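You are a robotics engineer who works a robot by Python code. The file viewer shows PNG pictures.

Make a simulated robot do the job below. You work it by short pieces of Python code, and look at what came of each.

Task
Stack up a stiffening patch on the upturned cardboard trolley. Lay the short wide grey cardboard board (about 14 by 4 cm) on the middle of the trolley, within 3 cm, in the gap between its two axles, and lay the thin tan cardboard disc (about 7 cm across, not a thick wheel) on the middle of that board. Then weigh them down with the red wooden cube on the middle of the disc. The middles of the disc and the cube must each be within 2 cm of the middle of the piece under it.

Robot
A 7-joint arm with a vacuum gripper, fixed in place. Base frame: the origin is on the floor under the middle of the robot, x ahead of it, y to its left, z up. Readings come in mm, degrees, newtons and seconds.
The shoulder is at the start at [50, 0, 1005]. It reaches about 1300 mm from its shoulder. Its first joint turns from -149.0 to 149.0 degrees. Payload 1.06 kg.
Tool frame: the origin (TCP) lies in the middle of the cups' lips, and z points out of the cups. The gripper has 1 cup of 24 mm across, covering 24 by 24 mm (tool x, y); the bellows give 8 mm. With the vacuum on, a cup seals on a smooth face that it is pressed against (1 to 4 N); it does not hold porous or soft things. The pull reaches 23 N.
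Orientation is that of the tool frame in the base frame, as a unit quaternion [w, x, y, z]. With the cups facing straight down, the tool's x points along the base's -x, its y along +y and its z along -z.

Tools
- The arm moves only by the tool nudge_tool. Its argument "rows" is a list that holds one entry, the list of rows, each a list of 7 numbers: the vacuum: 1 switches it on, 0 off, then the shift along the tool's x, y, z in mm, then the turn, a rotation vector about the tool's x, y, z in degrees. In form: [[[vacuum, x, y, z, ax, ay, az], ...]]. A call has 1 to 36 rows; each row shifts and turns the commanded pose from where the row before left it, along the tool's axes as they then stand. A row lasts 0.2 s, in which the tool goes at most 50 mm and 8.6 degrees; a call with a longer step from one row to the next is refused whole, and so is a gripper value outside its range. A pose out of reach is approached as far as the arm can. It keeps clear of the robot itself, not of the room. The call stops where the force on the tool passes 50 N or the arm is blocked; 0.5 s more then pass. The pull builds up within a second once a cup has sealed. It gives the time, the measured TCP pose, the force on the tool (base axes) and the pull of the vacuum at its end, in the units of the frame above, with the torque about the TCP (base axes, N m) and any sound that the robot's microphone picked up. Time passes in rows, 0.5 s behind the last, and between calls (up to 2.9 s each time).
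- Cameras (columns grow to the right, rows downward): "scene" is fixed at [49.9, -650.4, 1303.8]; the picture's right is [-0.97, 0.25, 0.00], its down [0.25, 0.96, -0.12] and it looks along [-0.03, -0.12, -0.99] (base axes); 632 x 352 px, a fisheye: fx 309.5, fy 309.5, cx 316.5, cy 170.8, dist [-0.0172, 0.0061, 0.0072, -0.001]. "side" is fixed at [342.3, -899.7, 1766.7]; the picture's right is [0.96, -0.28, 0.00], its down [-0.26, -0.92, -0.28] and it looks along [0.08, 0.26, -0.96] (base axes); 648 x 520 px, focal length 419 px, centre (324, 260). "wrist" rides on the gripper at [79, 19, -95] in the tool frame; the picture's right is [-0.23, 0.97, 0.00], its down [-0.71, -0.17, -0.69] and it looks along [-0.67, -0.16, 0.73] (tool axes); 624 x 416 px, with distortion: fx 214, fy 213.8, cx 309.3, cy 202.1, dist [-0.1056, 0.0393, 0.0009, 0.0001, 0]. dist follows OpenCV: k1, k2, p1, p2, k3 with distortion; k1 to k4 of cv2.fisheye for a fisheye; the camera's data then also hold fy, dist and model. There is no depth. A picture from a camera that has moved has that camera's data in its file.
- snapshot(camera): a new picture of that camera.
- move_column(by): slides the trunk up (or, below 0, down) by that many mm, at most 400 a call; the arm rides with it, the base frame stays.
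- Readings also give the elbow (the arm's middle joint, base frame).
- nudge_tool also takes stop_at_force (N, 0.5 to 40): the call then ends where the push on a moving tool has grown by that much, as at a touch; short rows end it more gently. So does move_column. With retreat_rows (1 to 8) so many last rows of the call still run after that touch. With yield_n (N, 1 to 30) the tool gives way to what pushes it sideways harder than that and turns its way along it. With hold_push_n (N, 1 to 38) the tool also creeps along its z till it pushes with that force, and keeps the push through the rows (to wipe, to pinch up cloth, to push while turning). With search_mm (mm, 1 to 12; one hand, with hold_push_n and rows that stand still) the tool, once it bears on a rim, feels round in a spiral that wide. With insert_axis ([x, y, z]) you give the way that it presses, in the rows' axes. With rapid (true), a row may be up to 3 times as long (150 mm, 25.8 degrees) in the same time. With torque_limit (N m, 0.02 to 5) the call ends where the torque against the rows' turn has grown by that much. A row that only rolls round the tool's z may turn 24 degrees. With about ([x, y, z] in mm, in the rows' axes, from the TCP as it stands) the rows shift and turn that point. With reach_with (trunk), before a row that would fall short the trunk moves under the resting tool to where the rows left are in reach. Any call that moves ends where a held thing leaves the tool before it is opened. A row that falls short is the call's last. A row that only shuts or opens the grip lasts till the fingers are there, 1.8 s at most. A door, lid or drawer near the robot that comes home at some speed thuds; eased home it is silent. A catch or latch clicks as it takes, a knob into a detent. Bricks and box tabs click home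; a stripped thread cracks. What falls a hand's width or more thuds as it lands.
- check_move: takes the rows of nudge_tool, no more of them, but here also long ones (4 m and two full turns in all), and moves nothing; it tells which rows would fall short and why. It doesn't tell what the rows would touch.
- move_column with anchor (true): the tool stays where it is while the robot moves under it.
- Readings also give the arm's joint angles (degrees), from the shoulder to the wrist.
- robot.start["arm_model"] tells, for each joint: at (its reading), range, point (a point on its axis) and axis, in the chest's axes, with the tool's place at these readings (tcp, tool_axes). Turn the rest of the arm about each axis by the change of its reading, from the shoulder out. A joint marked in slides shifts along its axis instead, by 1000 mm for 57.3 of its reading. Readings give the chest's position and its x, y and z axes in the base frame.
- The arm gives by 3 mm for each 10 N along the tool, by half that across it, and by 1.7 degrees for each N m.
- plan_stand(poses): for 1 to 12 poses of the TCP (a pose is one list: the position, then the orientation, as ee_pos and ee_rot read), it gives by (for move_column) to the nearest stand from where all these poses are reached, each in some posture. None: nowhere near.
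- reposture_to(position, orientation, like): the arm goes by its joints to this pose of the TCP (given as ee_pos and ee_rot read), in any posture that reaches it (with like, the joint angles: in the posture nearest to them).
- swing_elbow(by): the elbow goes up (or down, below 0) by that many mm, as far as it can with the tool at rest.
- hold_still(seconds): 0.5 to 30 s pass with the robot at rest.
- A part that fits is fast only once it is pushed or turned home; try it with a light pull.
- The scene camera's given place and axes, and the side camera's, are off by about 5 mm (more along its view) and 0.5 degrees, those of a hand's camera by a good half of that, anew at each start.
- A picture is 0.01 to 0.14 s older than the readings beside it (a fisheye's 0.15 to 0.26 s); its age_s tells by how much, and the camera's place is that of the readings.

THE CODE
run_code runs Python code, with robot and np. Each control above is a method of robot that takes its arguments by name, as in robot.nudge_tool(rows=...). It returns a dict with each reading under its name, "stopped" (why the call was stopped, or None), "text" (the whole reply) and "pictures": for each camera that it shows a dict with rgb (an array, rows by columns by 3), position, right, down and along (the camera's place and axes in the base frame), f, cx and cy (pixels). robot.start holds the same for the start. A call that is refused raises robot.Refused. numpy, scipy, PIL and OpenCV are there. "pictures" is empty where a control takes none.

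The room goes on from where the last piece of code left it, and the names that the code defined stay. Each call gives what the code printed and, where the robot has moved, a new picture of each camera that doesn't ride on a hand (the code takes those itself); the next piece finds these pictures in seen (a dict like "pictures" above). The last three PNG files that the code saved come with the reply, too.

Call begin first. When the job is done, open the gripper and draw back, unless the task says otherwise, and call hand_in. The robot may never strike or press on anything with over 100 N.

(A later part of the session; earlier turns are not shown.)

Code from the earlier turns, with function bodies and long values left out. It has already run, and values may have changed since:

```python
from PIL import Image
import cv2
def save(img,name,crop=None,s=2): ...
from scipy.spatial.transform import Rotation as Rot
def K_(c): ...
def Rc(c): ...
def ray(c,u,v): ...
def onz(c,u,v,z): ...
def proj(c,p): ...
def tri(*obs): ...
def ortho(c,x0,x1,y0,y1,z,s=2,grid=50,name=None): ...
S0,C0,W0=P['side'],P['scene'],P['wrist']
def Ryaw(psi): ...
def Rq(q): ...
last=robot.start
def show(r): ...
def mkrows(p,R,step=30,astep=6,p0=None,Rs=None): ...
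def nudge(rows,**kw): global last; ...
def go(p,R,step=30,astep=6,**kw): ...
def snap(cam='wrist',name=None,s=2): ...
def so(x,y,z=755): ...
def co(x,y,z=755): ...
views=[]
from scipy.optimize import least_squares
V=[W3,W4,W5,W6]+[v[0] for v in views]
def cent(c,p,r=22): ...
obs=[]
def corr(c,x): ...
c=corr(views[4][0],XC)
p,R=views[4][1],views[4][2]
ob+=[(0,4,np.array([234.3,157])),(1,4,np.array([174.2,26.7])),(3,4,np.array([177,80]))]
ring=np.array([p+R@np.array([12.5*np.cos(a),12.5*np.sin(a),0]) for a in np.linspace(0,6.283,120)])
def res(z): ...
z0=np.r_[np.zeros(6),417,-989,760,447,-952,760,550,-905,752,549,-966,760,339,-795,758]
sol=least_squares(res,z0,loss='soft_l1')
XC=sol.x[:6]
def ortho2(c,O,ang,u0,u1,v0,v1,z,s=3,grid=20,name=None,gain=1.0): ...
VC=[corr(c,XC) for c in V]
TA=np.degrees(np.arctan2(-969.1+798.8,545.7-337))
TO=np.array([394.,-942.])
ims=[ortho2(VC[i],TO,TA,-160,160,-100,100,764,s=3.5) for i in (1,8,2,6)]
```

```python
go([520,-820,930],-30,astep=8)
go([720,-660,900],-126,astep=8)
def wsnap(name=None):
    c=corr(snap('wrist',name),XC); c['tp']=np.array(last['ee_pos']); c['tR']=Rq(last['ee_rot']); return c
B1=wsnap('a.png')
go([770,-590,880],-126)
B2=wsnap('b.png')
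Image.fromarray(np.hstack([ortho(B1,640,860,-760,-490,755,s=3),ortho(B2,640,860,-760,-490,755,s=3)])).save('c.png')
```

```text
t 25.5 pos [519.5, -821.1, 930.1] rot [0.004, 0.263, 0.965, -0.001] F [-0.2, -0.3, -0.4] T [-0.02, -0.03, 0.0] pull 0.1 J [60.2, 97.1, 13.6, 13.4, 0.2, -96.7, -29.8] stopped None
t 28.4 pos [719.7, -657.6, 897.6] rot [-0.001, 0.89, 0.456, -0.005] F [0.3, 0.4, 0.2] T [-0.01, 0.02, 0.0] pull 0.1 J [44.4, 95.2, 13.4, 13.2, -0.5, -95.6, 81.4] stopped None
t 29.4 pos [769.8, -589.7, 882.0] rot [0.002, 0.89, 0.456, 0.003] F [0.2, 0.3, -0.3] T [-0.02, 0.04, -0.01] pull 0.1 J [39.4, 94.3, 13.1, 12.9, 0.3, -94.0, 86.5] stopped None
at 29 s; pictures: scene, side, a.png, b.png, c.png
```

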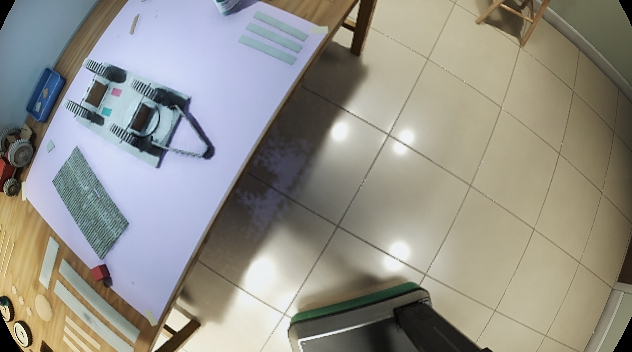

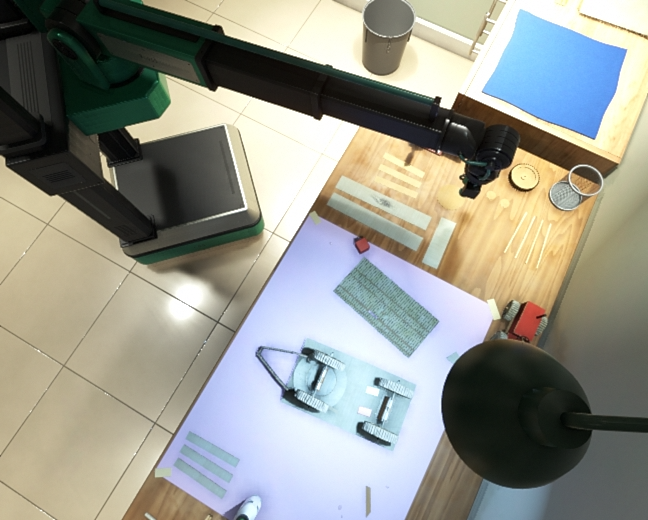

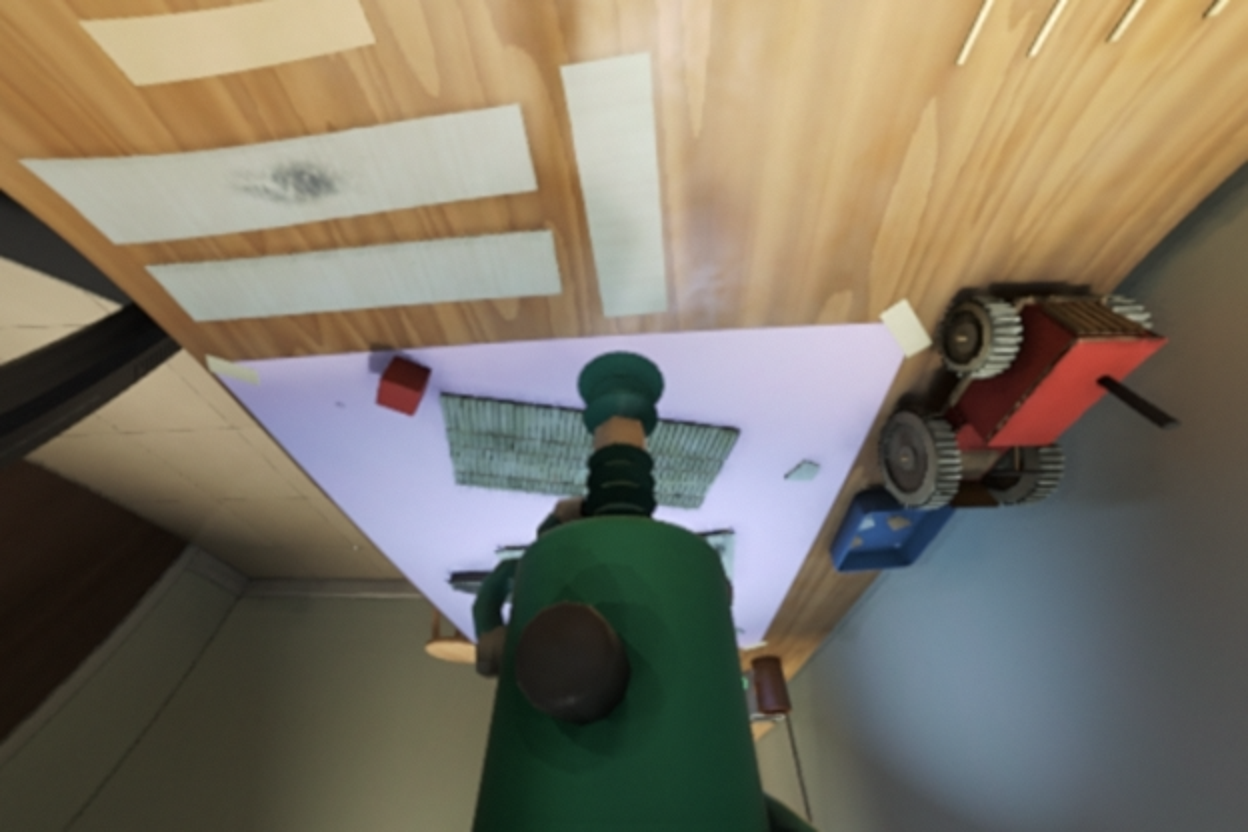

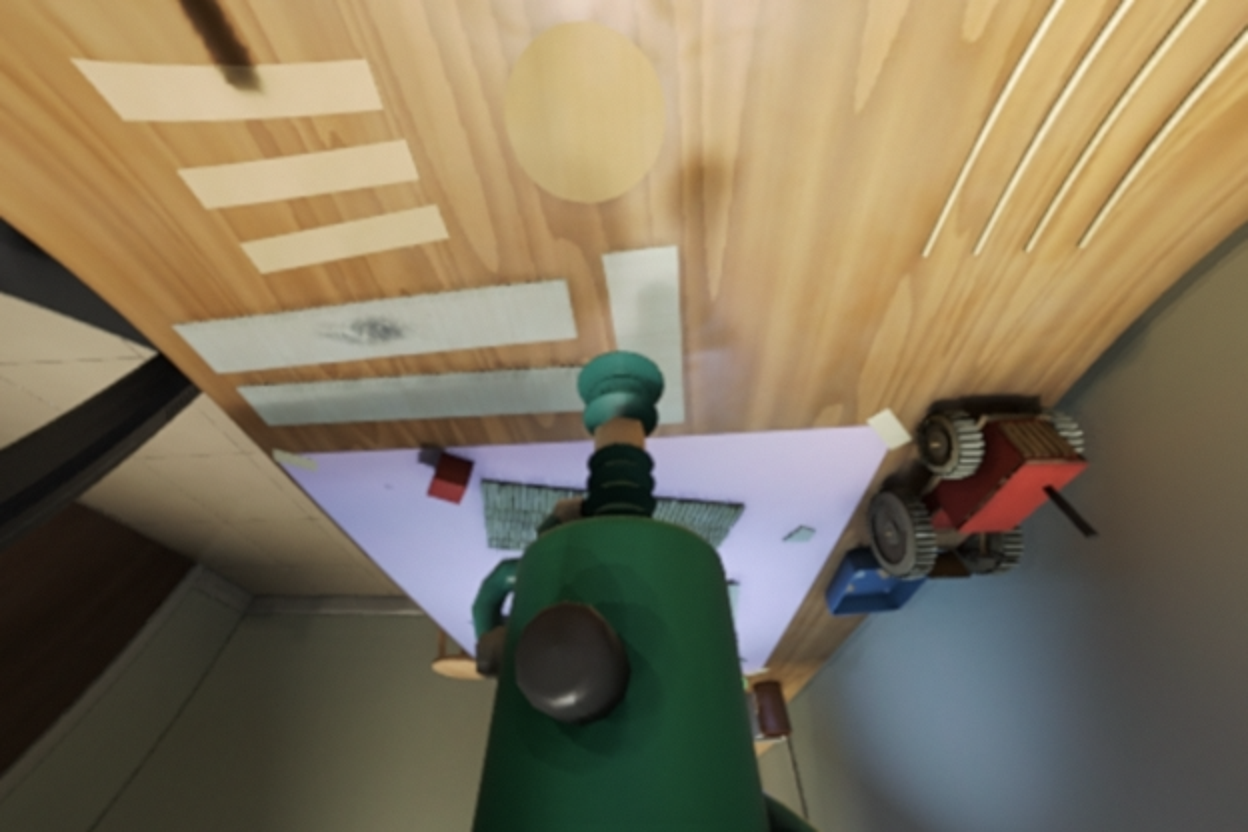

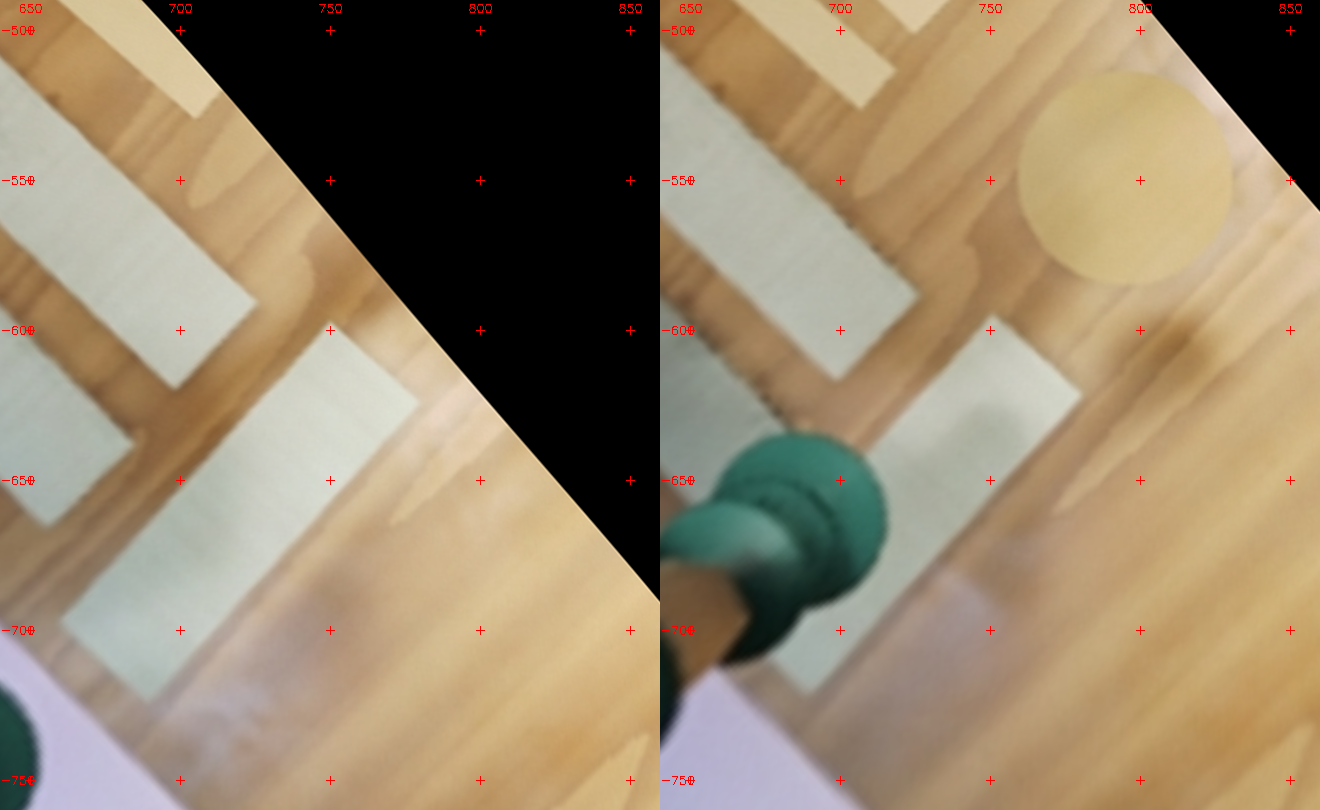

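```python
go([720,-660,850],-128)
go([720,-660,785],-128,step=15)
nudge([[0,0,0,0,0,0,0]]*2)
B3=wsnap('a.png')
ortho2(B3,[720,-660],48,-100,100,-60,60,755,s=5,grid=10,name='b.png');
```

```text
t 30.6 pos [720.9, -660.4, 849.3] rot [-0.003, 0.899, 0.438, 0.001] F [-0.1, -0.1, -0.7] T [0.0, 0.03, -0.01] pull 0.1 J [44.7, 92.3, 13.4, 13.1, 0.2, -92.5, 83.5] stopped None
t 32.1 pos [720.1, -660.3, 784.1] rot [0.002, 0.899, 0.439, -0.002] F [0.1, 0.7, -0.2] T [0.01, 0.0, 0.02] pull 0.0 J [44.5, 88.3, 13.3, 13.1, -0.3, -88.3, 83.6] stopped None
t 32.6 pos [720.0, -660.2, 784.2] rot [0.002, 0.899, 0.439, -0.002] F [0.8, 0.6, 0.2] T [0.0, -0.02, 0.0] pull 0.0 J [44.5, 88.3, 13.3, 13.1, -0.3, -88.3, 83.6] stopped None
at 33 s; pictures: scene, side, a.png, b.png
```

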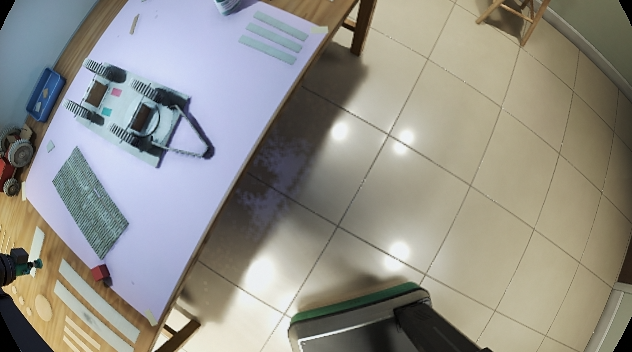

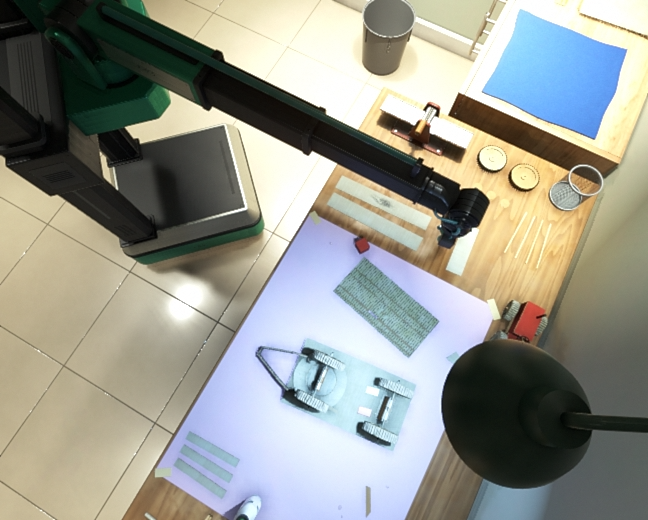

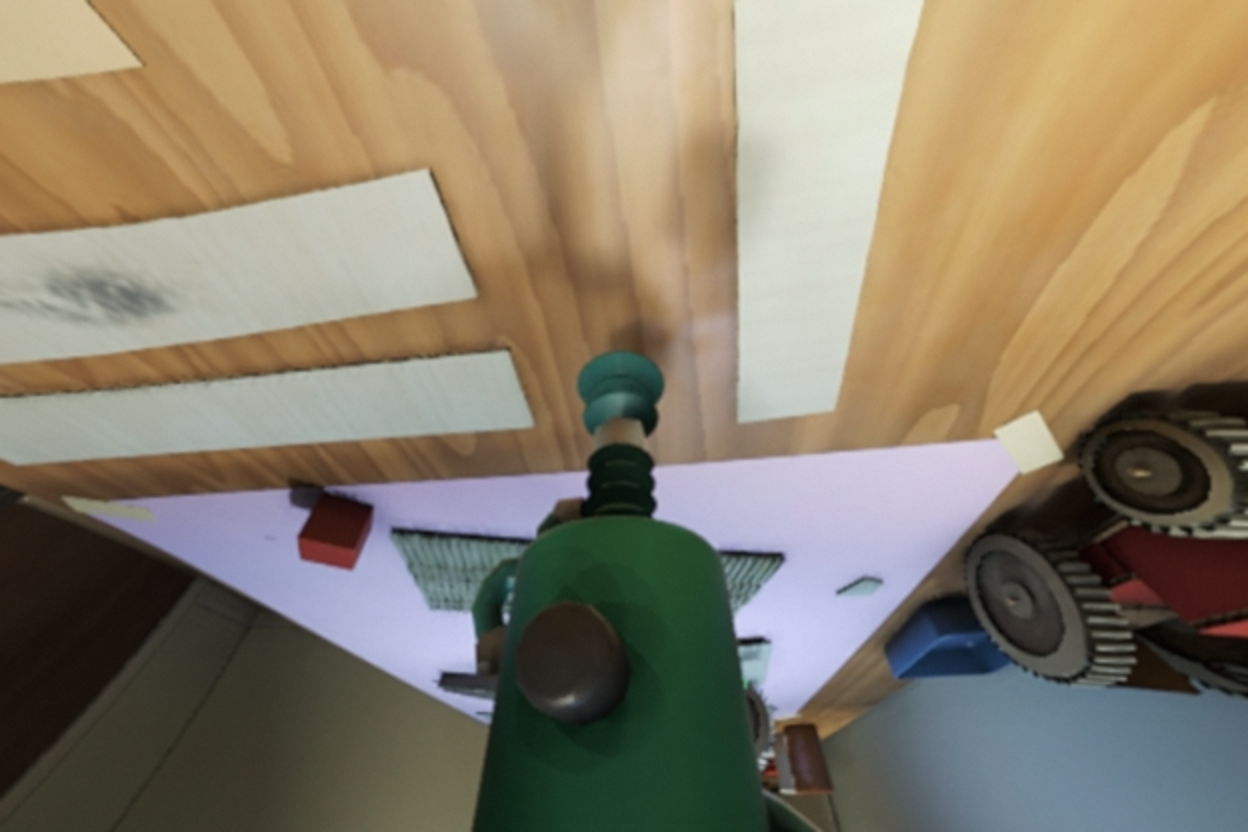

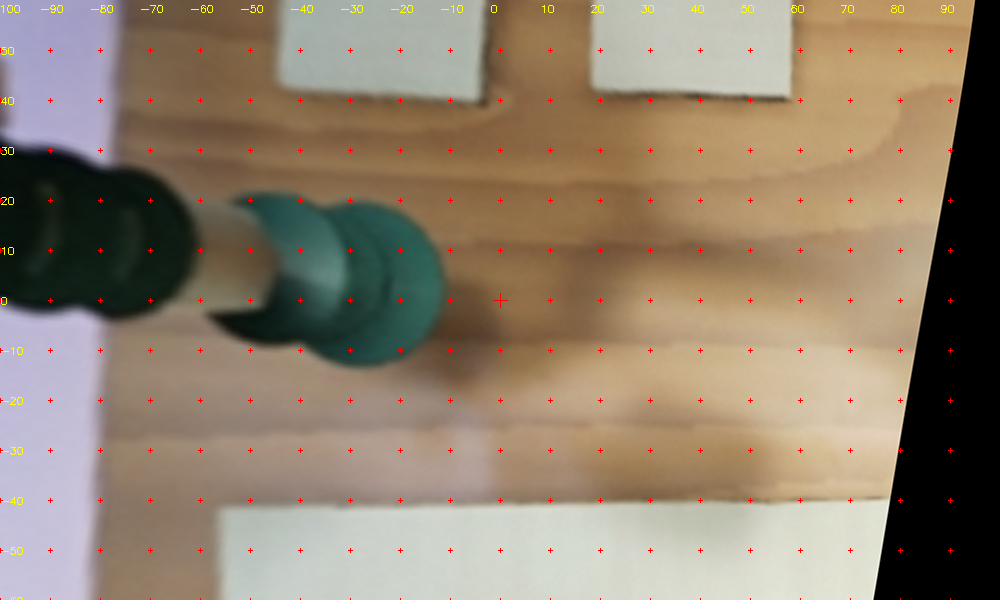

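```python
go([720,-660,860],-128,step=20)
go([765,-690,880],-128)
B4=wsnap()
last=robot.hold_still(seconds=2); show(last)
B5=wsnap('a.png')
Image.fromarray(np.hstack([ortho(B4,680,880,-790,-560,755,s=3),ortho(B5,680,880,-790,-560,755,s=3)])).save('b.png')
s=snap('side')
d=np.abs(s['rgb'].astype(int)-S0['rgb'].astype(int)).sum(2)
Image.fromarray(np.clip(d*2,0,255).astype(np.uint8)).resize((1296,1040)).save('c.png')
```

```text
t 33.8 pos [718.6, -661.2, 860.7] rot [-0.001, 0.9, 0.436, 0.001] F [-0.5, 0.4, 1.1] T [0.0, 0.0, 0.0] pull 0.1 J [44.7, 93.0, 13.3, 13.1, 0.2, -93.2, 83.5] stopped None
t 34.6 pos [763.7, -690.8, 881.0] rot [-0.002, 0.9, 0.436, 0.0] F [-0.4, 0.3, -0.2] T [0.01, -0.03, -0.04] pull 0.0 J [44.0, 93.9, 14.9, 14.7, 0.1, -94.2, 84.2] stopped None
t 36.6 pos [763.5, -690.5, 880.9] rot [-0.002, 0.899, 0.437, 0.0] F [0.0, 0.2, 0.1] T [0.0, -0.03, 0.05] pull 0.1 J [44.0, 93.9, 14.9, 14.7, 0.2, -94.1, 84.2] stopped None
at 37 s; pictures: scene, side, a.png, b.png, c.png
```

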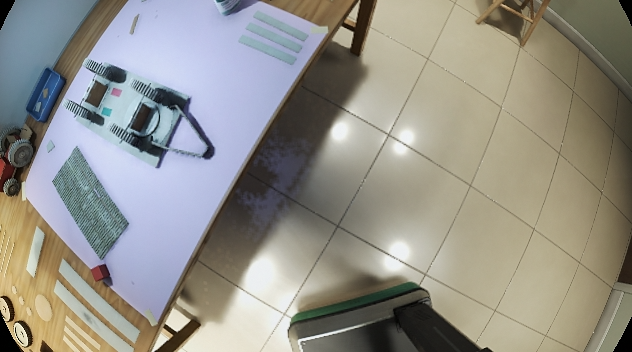

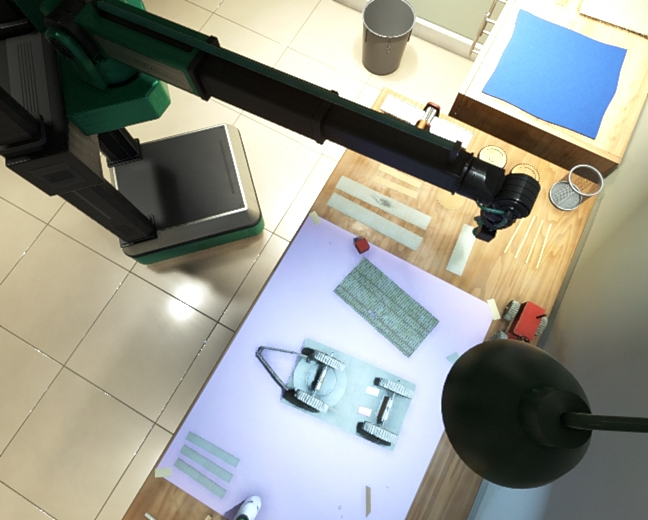

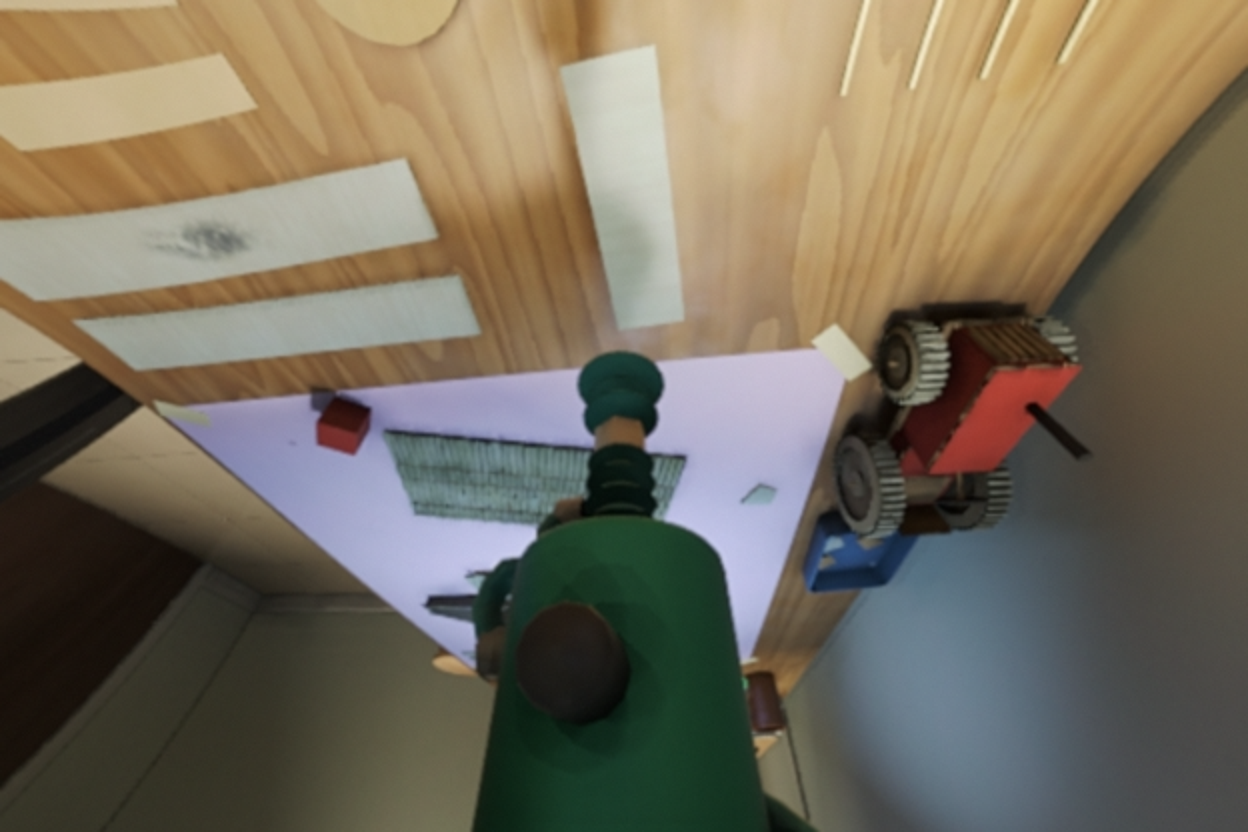

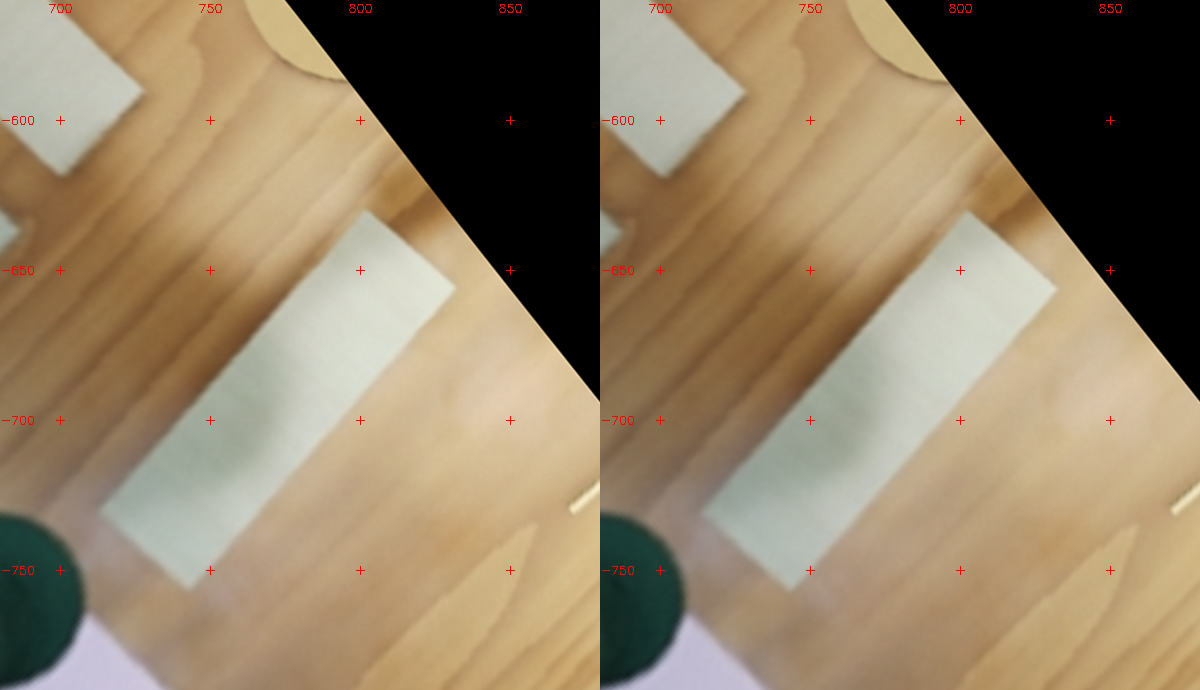

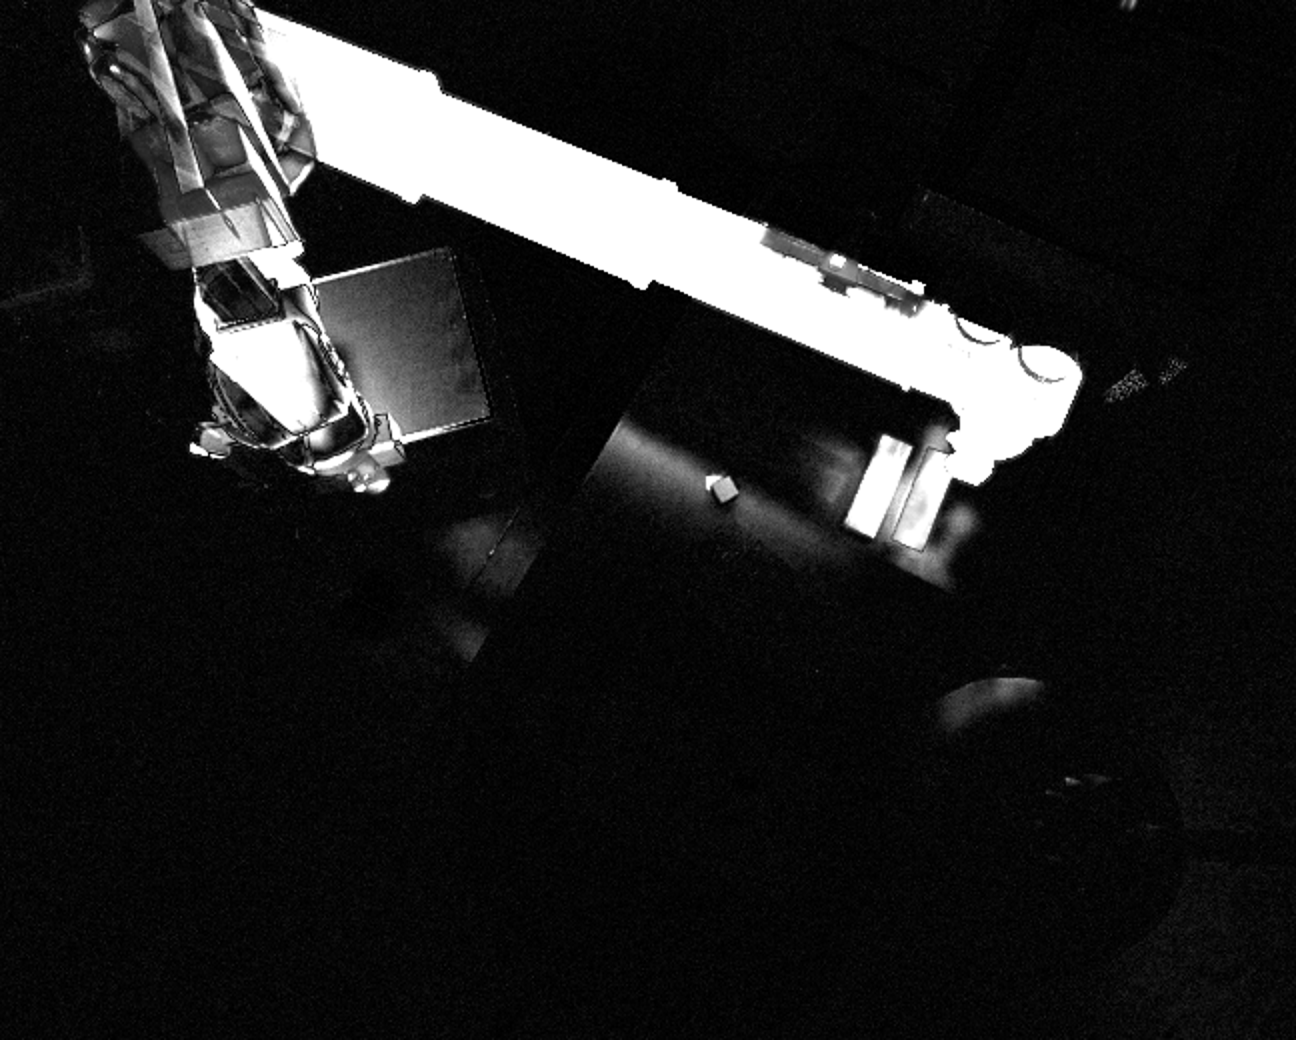

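```python
go([772,-693.5,830],-127.5)
go([772,-693.5,780],-127.5,step=15)
nudge([[0,0,0,0,0,0,0]]*2)
B6=wsnap('a.png')
ortho2(B6,[772,-693.5],48.5,-100,100,-60,60,755,s=5,grid=10,name='b.png');
```

```text
t 37.4 pos [773.4, -692.7, 828.8] rot [0.001, 0.896, 0.444, -0.003] F [0.1, 0.5, -0.2] T [-0.02, -0.01, 0.06] pull 0.0 J [43.7, 91.0, 15.0, 14.8, -0.3, -91.0, 83.5] stopped None
t 38.6 pos [773.9, -693.7, 779.5] rot [0.005, 0.897, 0.441, 0.001] F [0.2, -0.1, -0.2] T [-0.04, 0.0, 0.01] pull 0.0 J [43.8, 88.2, 15.0, 14.8, 0.0, -87.7, 83.9] stopped None
t 39.1 pos [773.8, -693.5, 779.5] rot [0.003, 0.898, 0.441, 0.001] F [0.3, -0.4, -0.6] T [-0.02, -0.01, -0.01] pull 0.0 J [43.8, 88.2, 15.0, 14.8, 0.0, -87.7, 83.9] stopped None
at 39 s; pictures: scene, side, a.png, b.png
```

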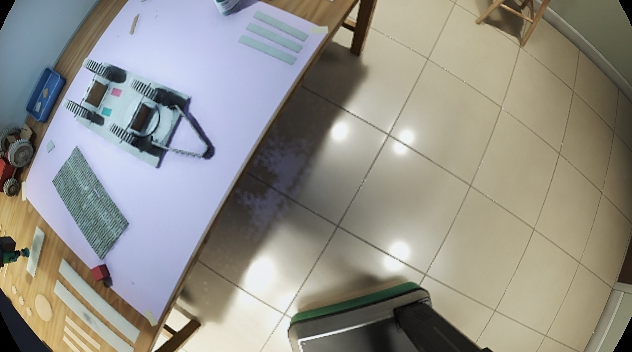

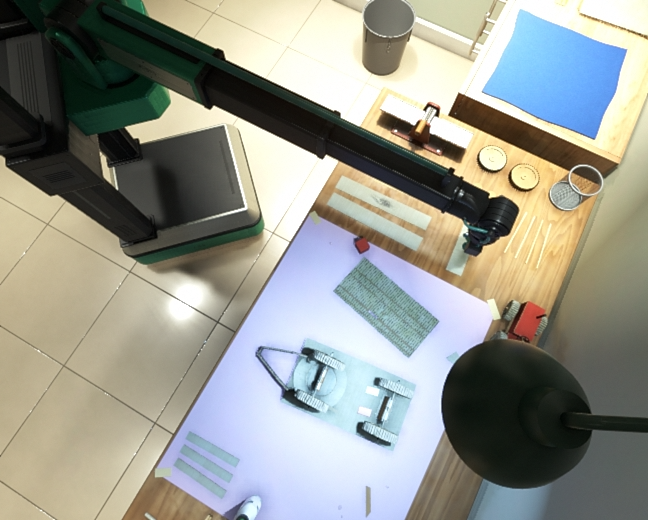

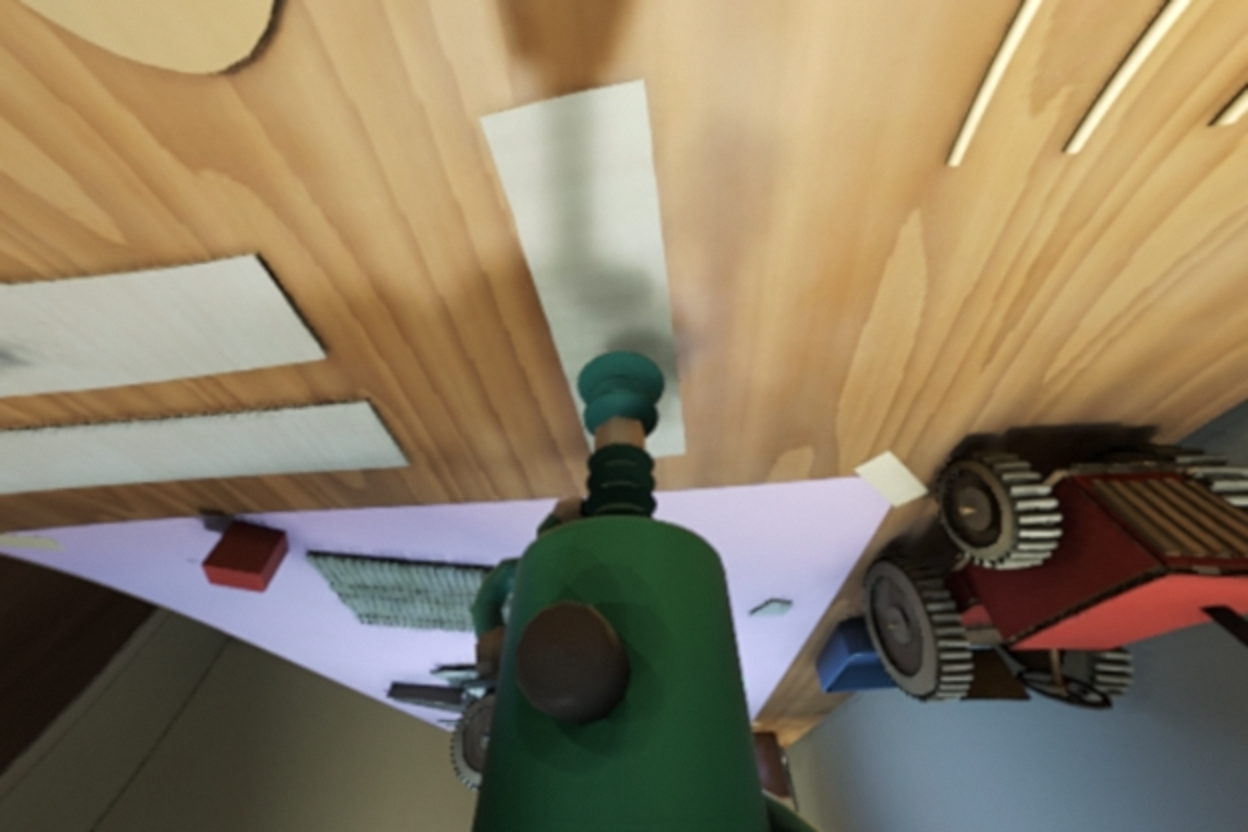

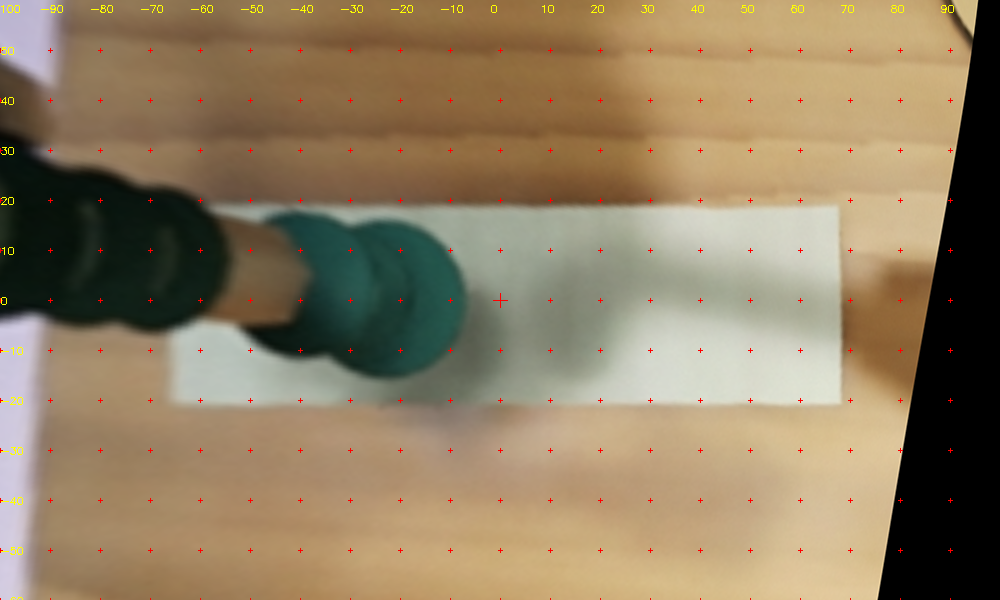

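```python
r=nudge([[0,0,0,2,0,0,0]]*17,stop_at_force=3)
print(r['text'])
last=robot.hold_still(seconds=0.6); show(last)
B7=wsnap('a.png')
```

```text
t 43.2 pos [772.9, -692.2, 749.7] rot [0.004, 0.898, 0.441, 0.001] F [-0.5, -0.2, 2.3] T [-0.02, 0.01, -0.01] pull 0.1 J [43.8, 86.4, 15.1, 14.9, 0.0, -86.0, 83.9] stopped stopped in row 17: the force on the tool changed by as much as was asked; the commanded pose now lies on the row's line, as far along as the tool got
time: 43.2
ee_pos: [772.9, -692.2, 749.7]
ee_rot: [0.004, 0.898, 0.441, 0.001]
ft_force: [-0.5, -0.2, 2.3]
ft_torque: [-0.02, 0.01, -0.01]
pull: 0.1
joint angles: [43.8, 86.4, 15.1, 14.9, 0.0, -86.0, 83.9]
elbow: [702.4, -622.2, 949.0]
joints allow a turn about the tool's z of: [80.0, -250.0]
trunk travel left (down, up): [-500.0, 210.0]
chest position: [0.5, 1.0, 1005.3]
chest axes: [[1.0, 0.0, 0.0002], [0.0, 1.0, -0.0001], [-0.0002, 0.0001, 1.0]]
stopped in row 17: the force on the tool changed by as much as was asked; the commanded pose now lies on the row's line, as far along as the tool got
t 43.8 pos [772.9, -692.2, 749.7] rot [0.003, 0.898, 0.441, 0.001] F [0.0, -0.6, 2.1] T [0.01, 0.02, -0.01] pull 0.1 J [43.8, 86.4, 15.1, 14.9, 0.0, -86.0, 83.9] stopped None
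at 44 s; pictures: scene, side, a.png
```

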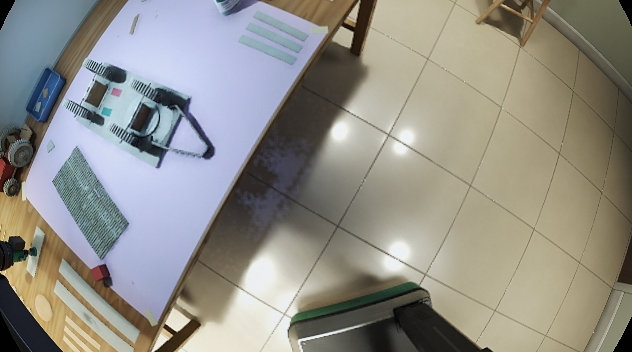

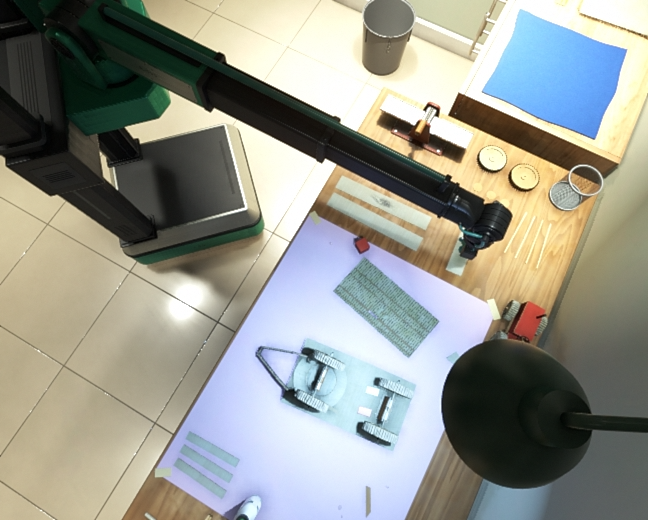

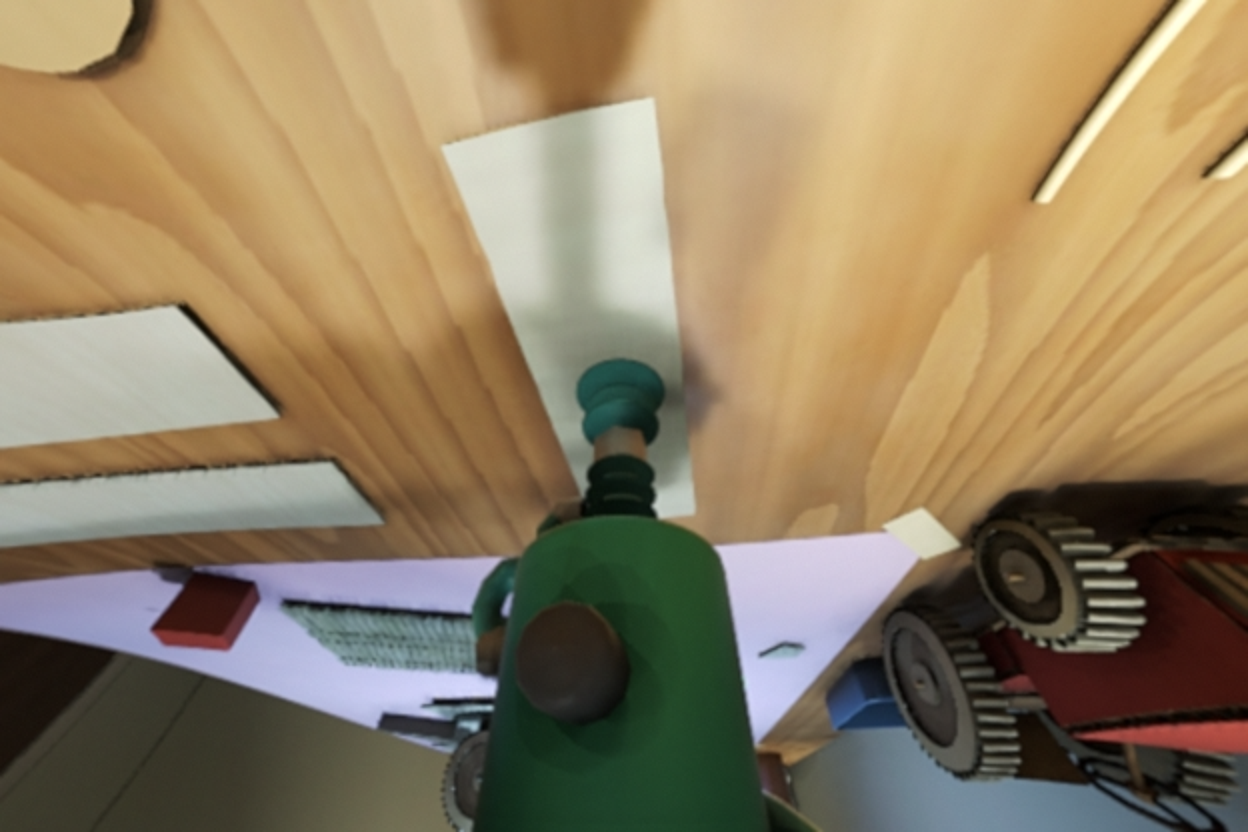

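```python
VAC=1
nudge([[1,0,0,0,0,0,0]]*6)
if last['pull']>5:
    nudge([[1,0,0,-3,0,0,0]]*4+[[1,0,0,-8,0,0,0]]*4)
B8=wsnap('a.png')
```

```text
t 45.5 pos [772.9, -692.0, 749.5] rot [0.0, 0.897, 0.442, 0.004] F [1.1, 0.5, 2.5] T [-0.04, 0.04, -0.01] pull 8.4 J [43.9, 86.4, 15.1, 14.9, 0.4, -86.2, 83.8] stopped None
t 47.5 pos [772.3, -694.4, 792.0] rot [0.0, 0.897, 0.442, 0.004] F [0.1, 0.1, 0.4] T [0.0, 0.01, 0.01] pull 9.0 J [43.9, 88.9, 15.0, 14.8, 0.4, -88.7, 83.8] stopped None
at 48 s; pictures: scene, side, a.png
```

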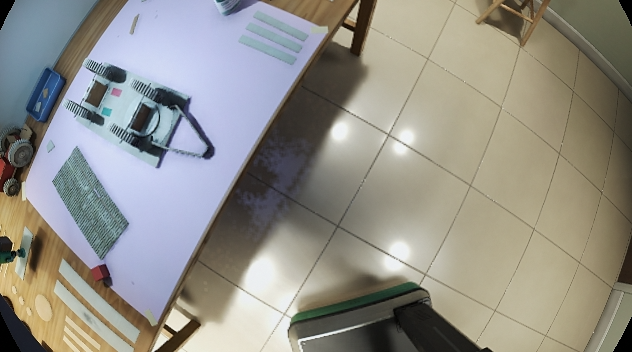

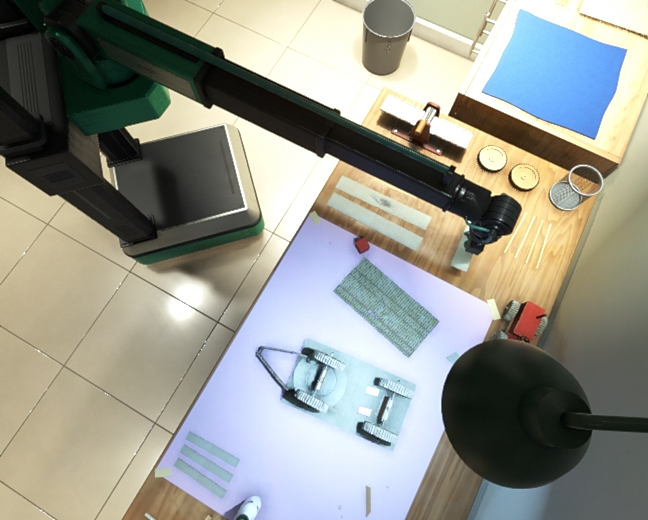

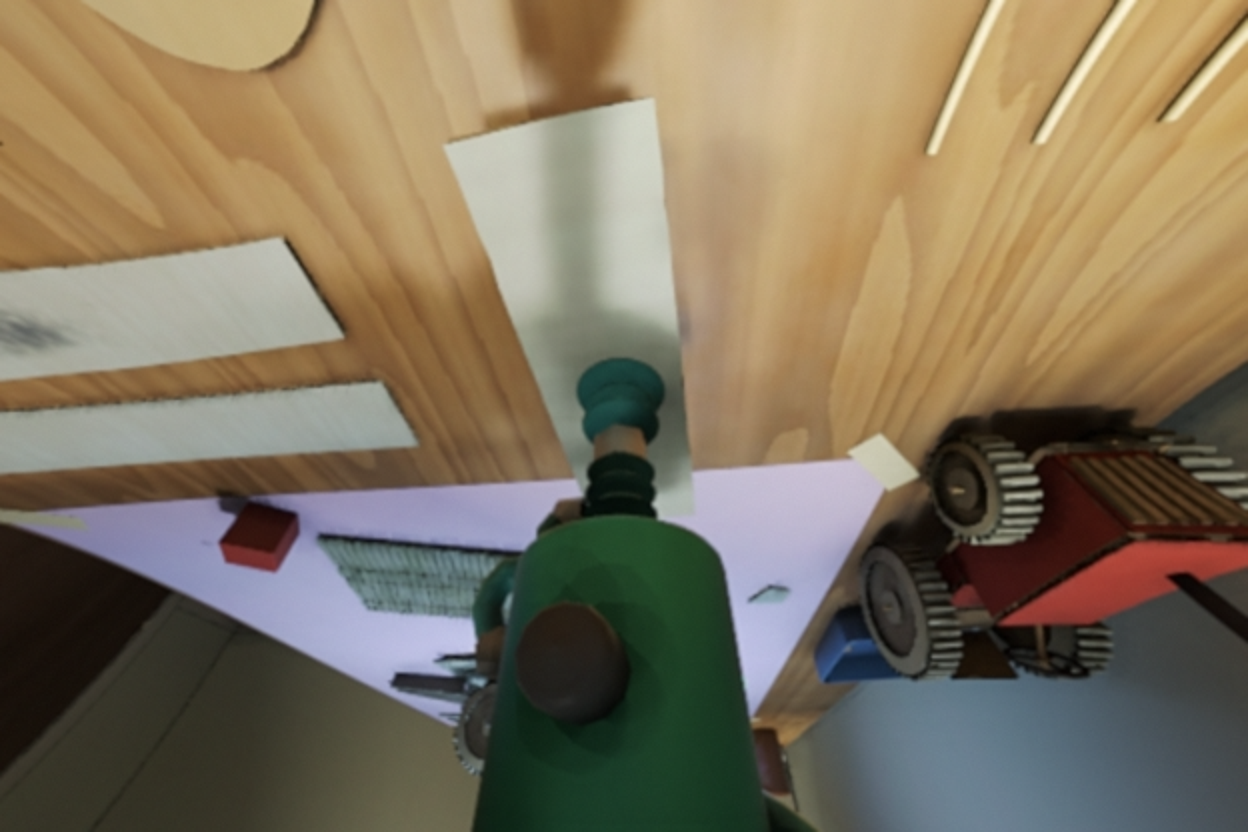

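```python
z=B8['tp'][2]+4
cs=np.array([onz(B8,u/2-.25,v/2-.25,z) for u,v in [(445,145),(654,98),(694,514)]])
print(cs.round(1),np.linalg.norm(cs[0]-cs[1]),np.linalg.norm(cs[1]-cs[2]))
mid=(cs[0]+cs[2])/2; print('mid-tcp',(mid-B8['tp']).round(1),'ang',np.degrees(np.arctan2(*(cs[1]-cs[2])[[1,0]])))
eu=np.array([np.cos(np.radians(TA)),np.sin(np.radians(TA))]); ev=np.array([-eu[1],eu[0]])
def uv2(u,v,z): return np.r_[TO+u*eu+v*ev,z]
go([772,-694,905],-127.5,step=20)
go(uv2(15,0,905),-125.3,step=20)
nudge([[1,0,0,0,0,0,0]]*2)
T1=wsnap('a.png')
ortho2(T1,TO,TA,-160,160,-100,100,762,s=3.5,name='b.png');
```

```text
[[ 801.4 -629.7  796. ]
 [ 831.6 -655.9  796. ]
 [ 741.6 -757.   796. ]] 39.93582400675749 135.34306368627958
mid-tcp [-0.8  1.1  4. ] ang 48.344314843275214
t 49.2 pos [771.9, -692.7, 907.0] rot [0.001, 0.898, 0.441, -0.002] F [0.7, -0.4, -0.8] T [0.03, -0.01, -0.01] pull 8.0 J [43.7, 95.4, 15.1, 14.9, -0.3, -95.4, 83.9] stopped None
t 54.3 pos [406.6, -952.4, 902.7] rot [0.0, 0.888, 0.46, 0.0] F [0.1, 0.4, 0.5] T [0.02, 0.03, -0.03] pull 8.5 J [69.5, 95.1, 15.6, 15.4, 0.0, -95.0, 55.7] stopped None
t 54.7 pos [406.6, -952.4, 902.8] rot [0.0, 0.888, 0.46, -0.001] F [0.7, 0.0, -0.9] T [0.0, 0.0, 0.01] pull 8.3 J [69.4, 95.1, 15.6, 15.4, 0.0, -95.0, 55.7] stopped None
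at 55 s; pictures: scene, side, a.png, b.png
```

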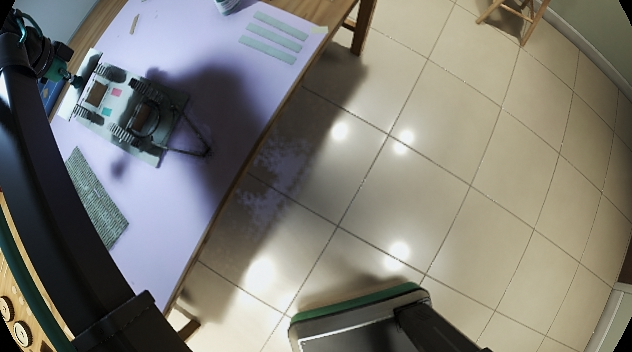

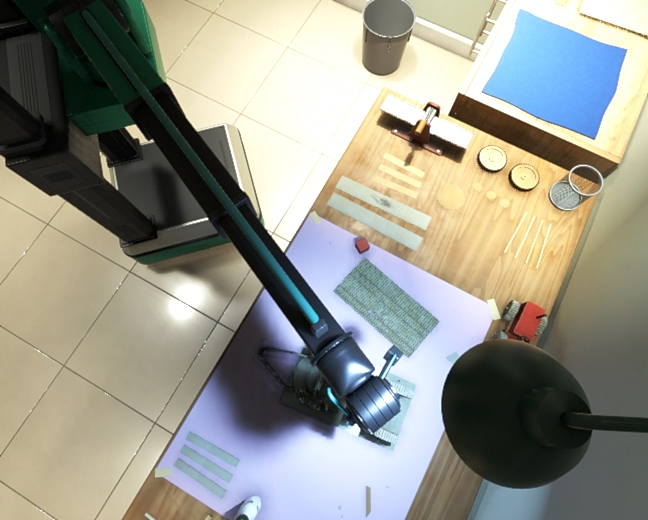

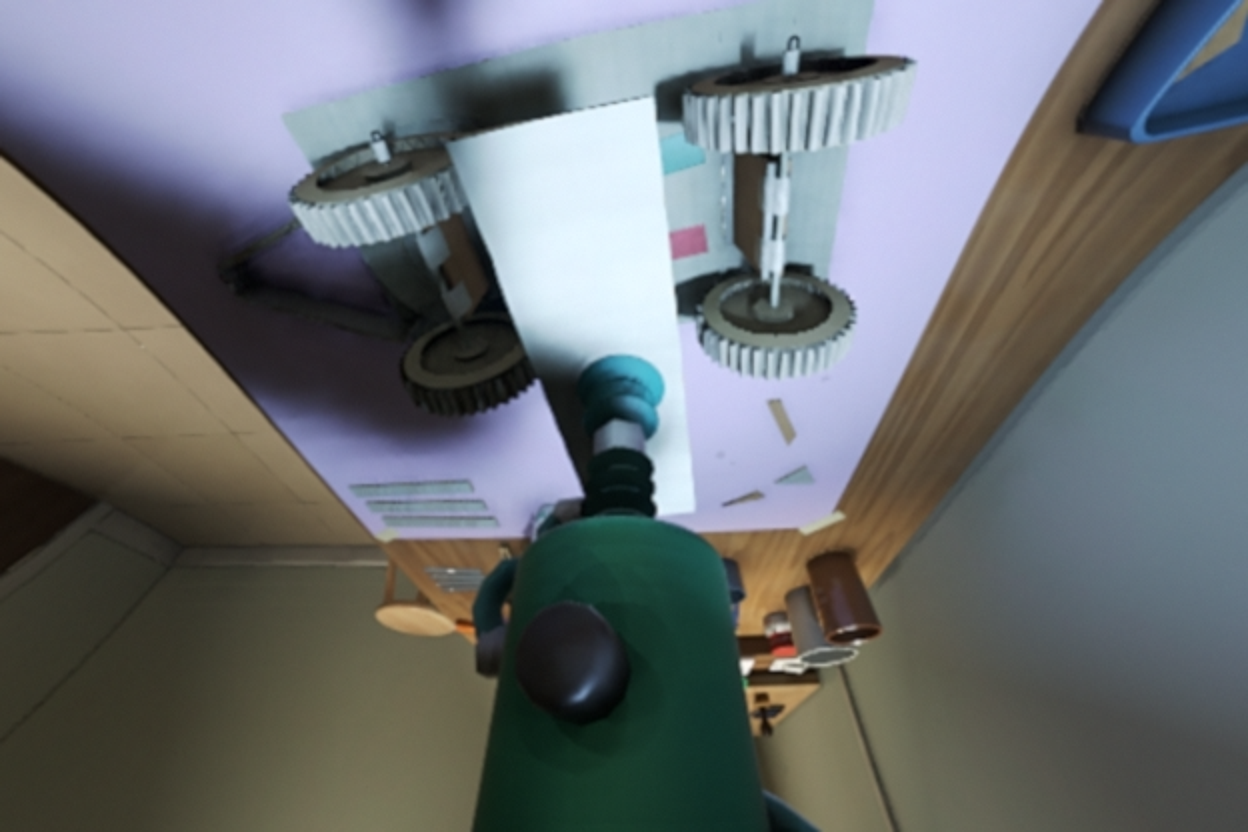

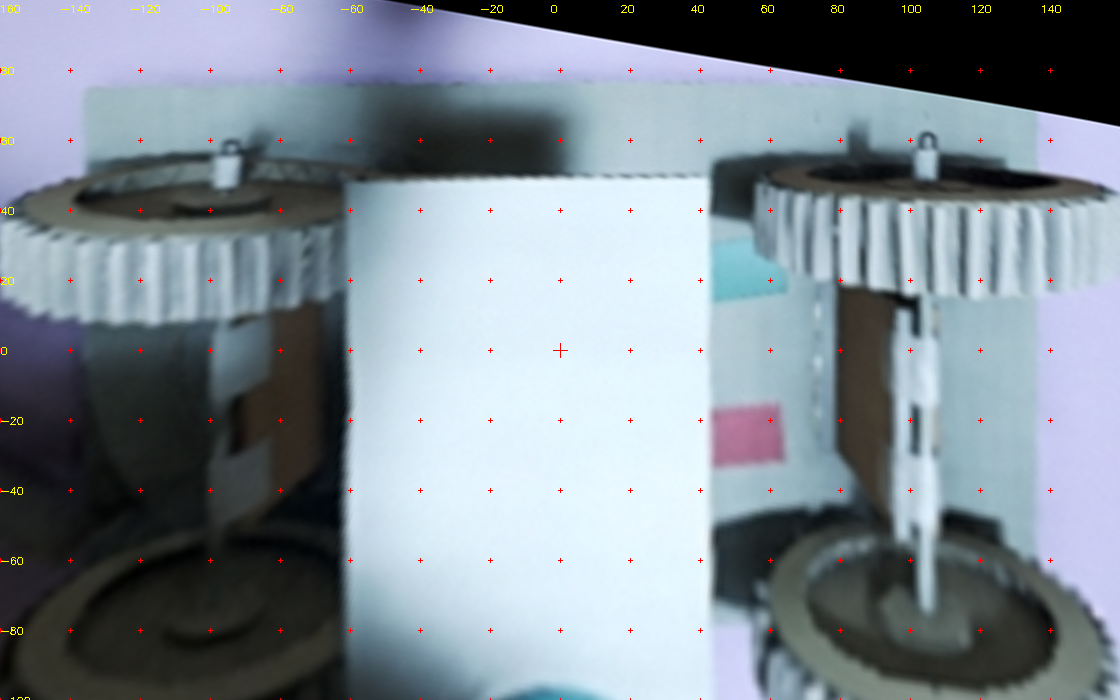

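```python
def tuv(p): return np.array([(np.array(p[:2])-TO)@eu,(np.array(p[:2])-TO)@ev]).round(1)
go(uv2(15,0,826),-125.3,step=5,stop_at_force=3)
T2=wsnap('a.png'); print(tuv(last['ee_pos']))
ortho2(T2,TO,TA,-100,120,-100,100,826+3,s=3.5,name='b.png');
```

```text
t 58.3 pos [406.1, -951.9, 826.2] rot [-0.001, 0.888, 0.46, -0.001] F [0.5, 0.2, -0.4] T [0.01, -0.03, -0.01] pull 8.3 J [69.5, 90.8, 15.4, 15.3, 0.0, -90.8, 55.7] stopped None
[15.6 -0. ]
at 58 s; pictures: scene, side, a.png, b.png
```

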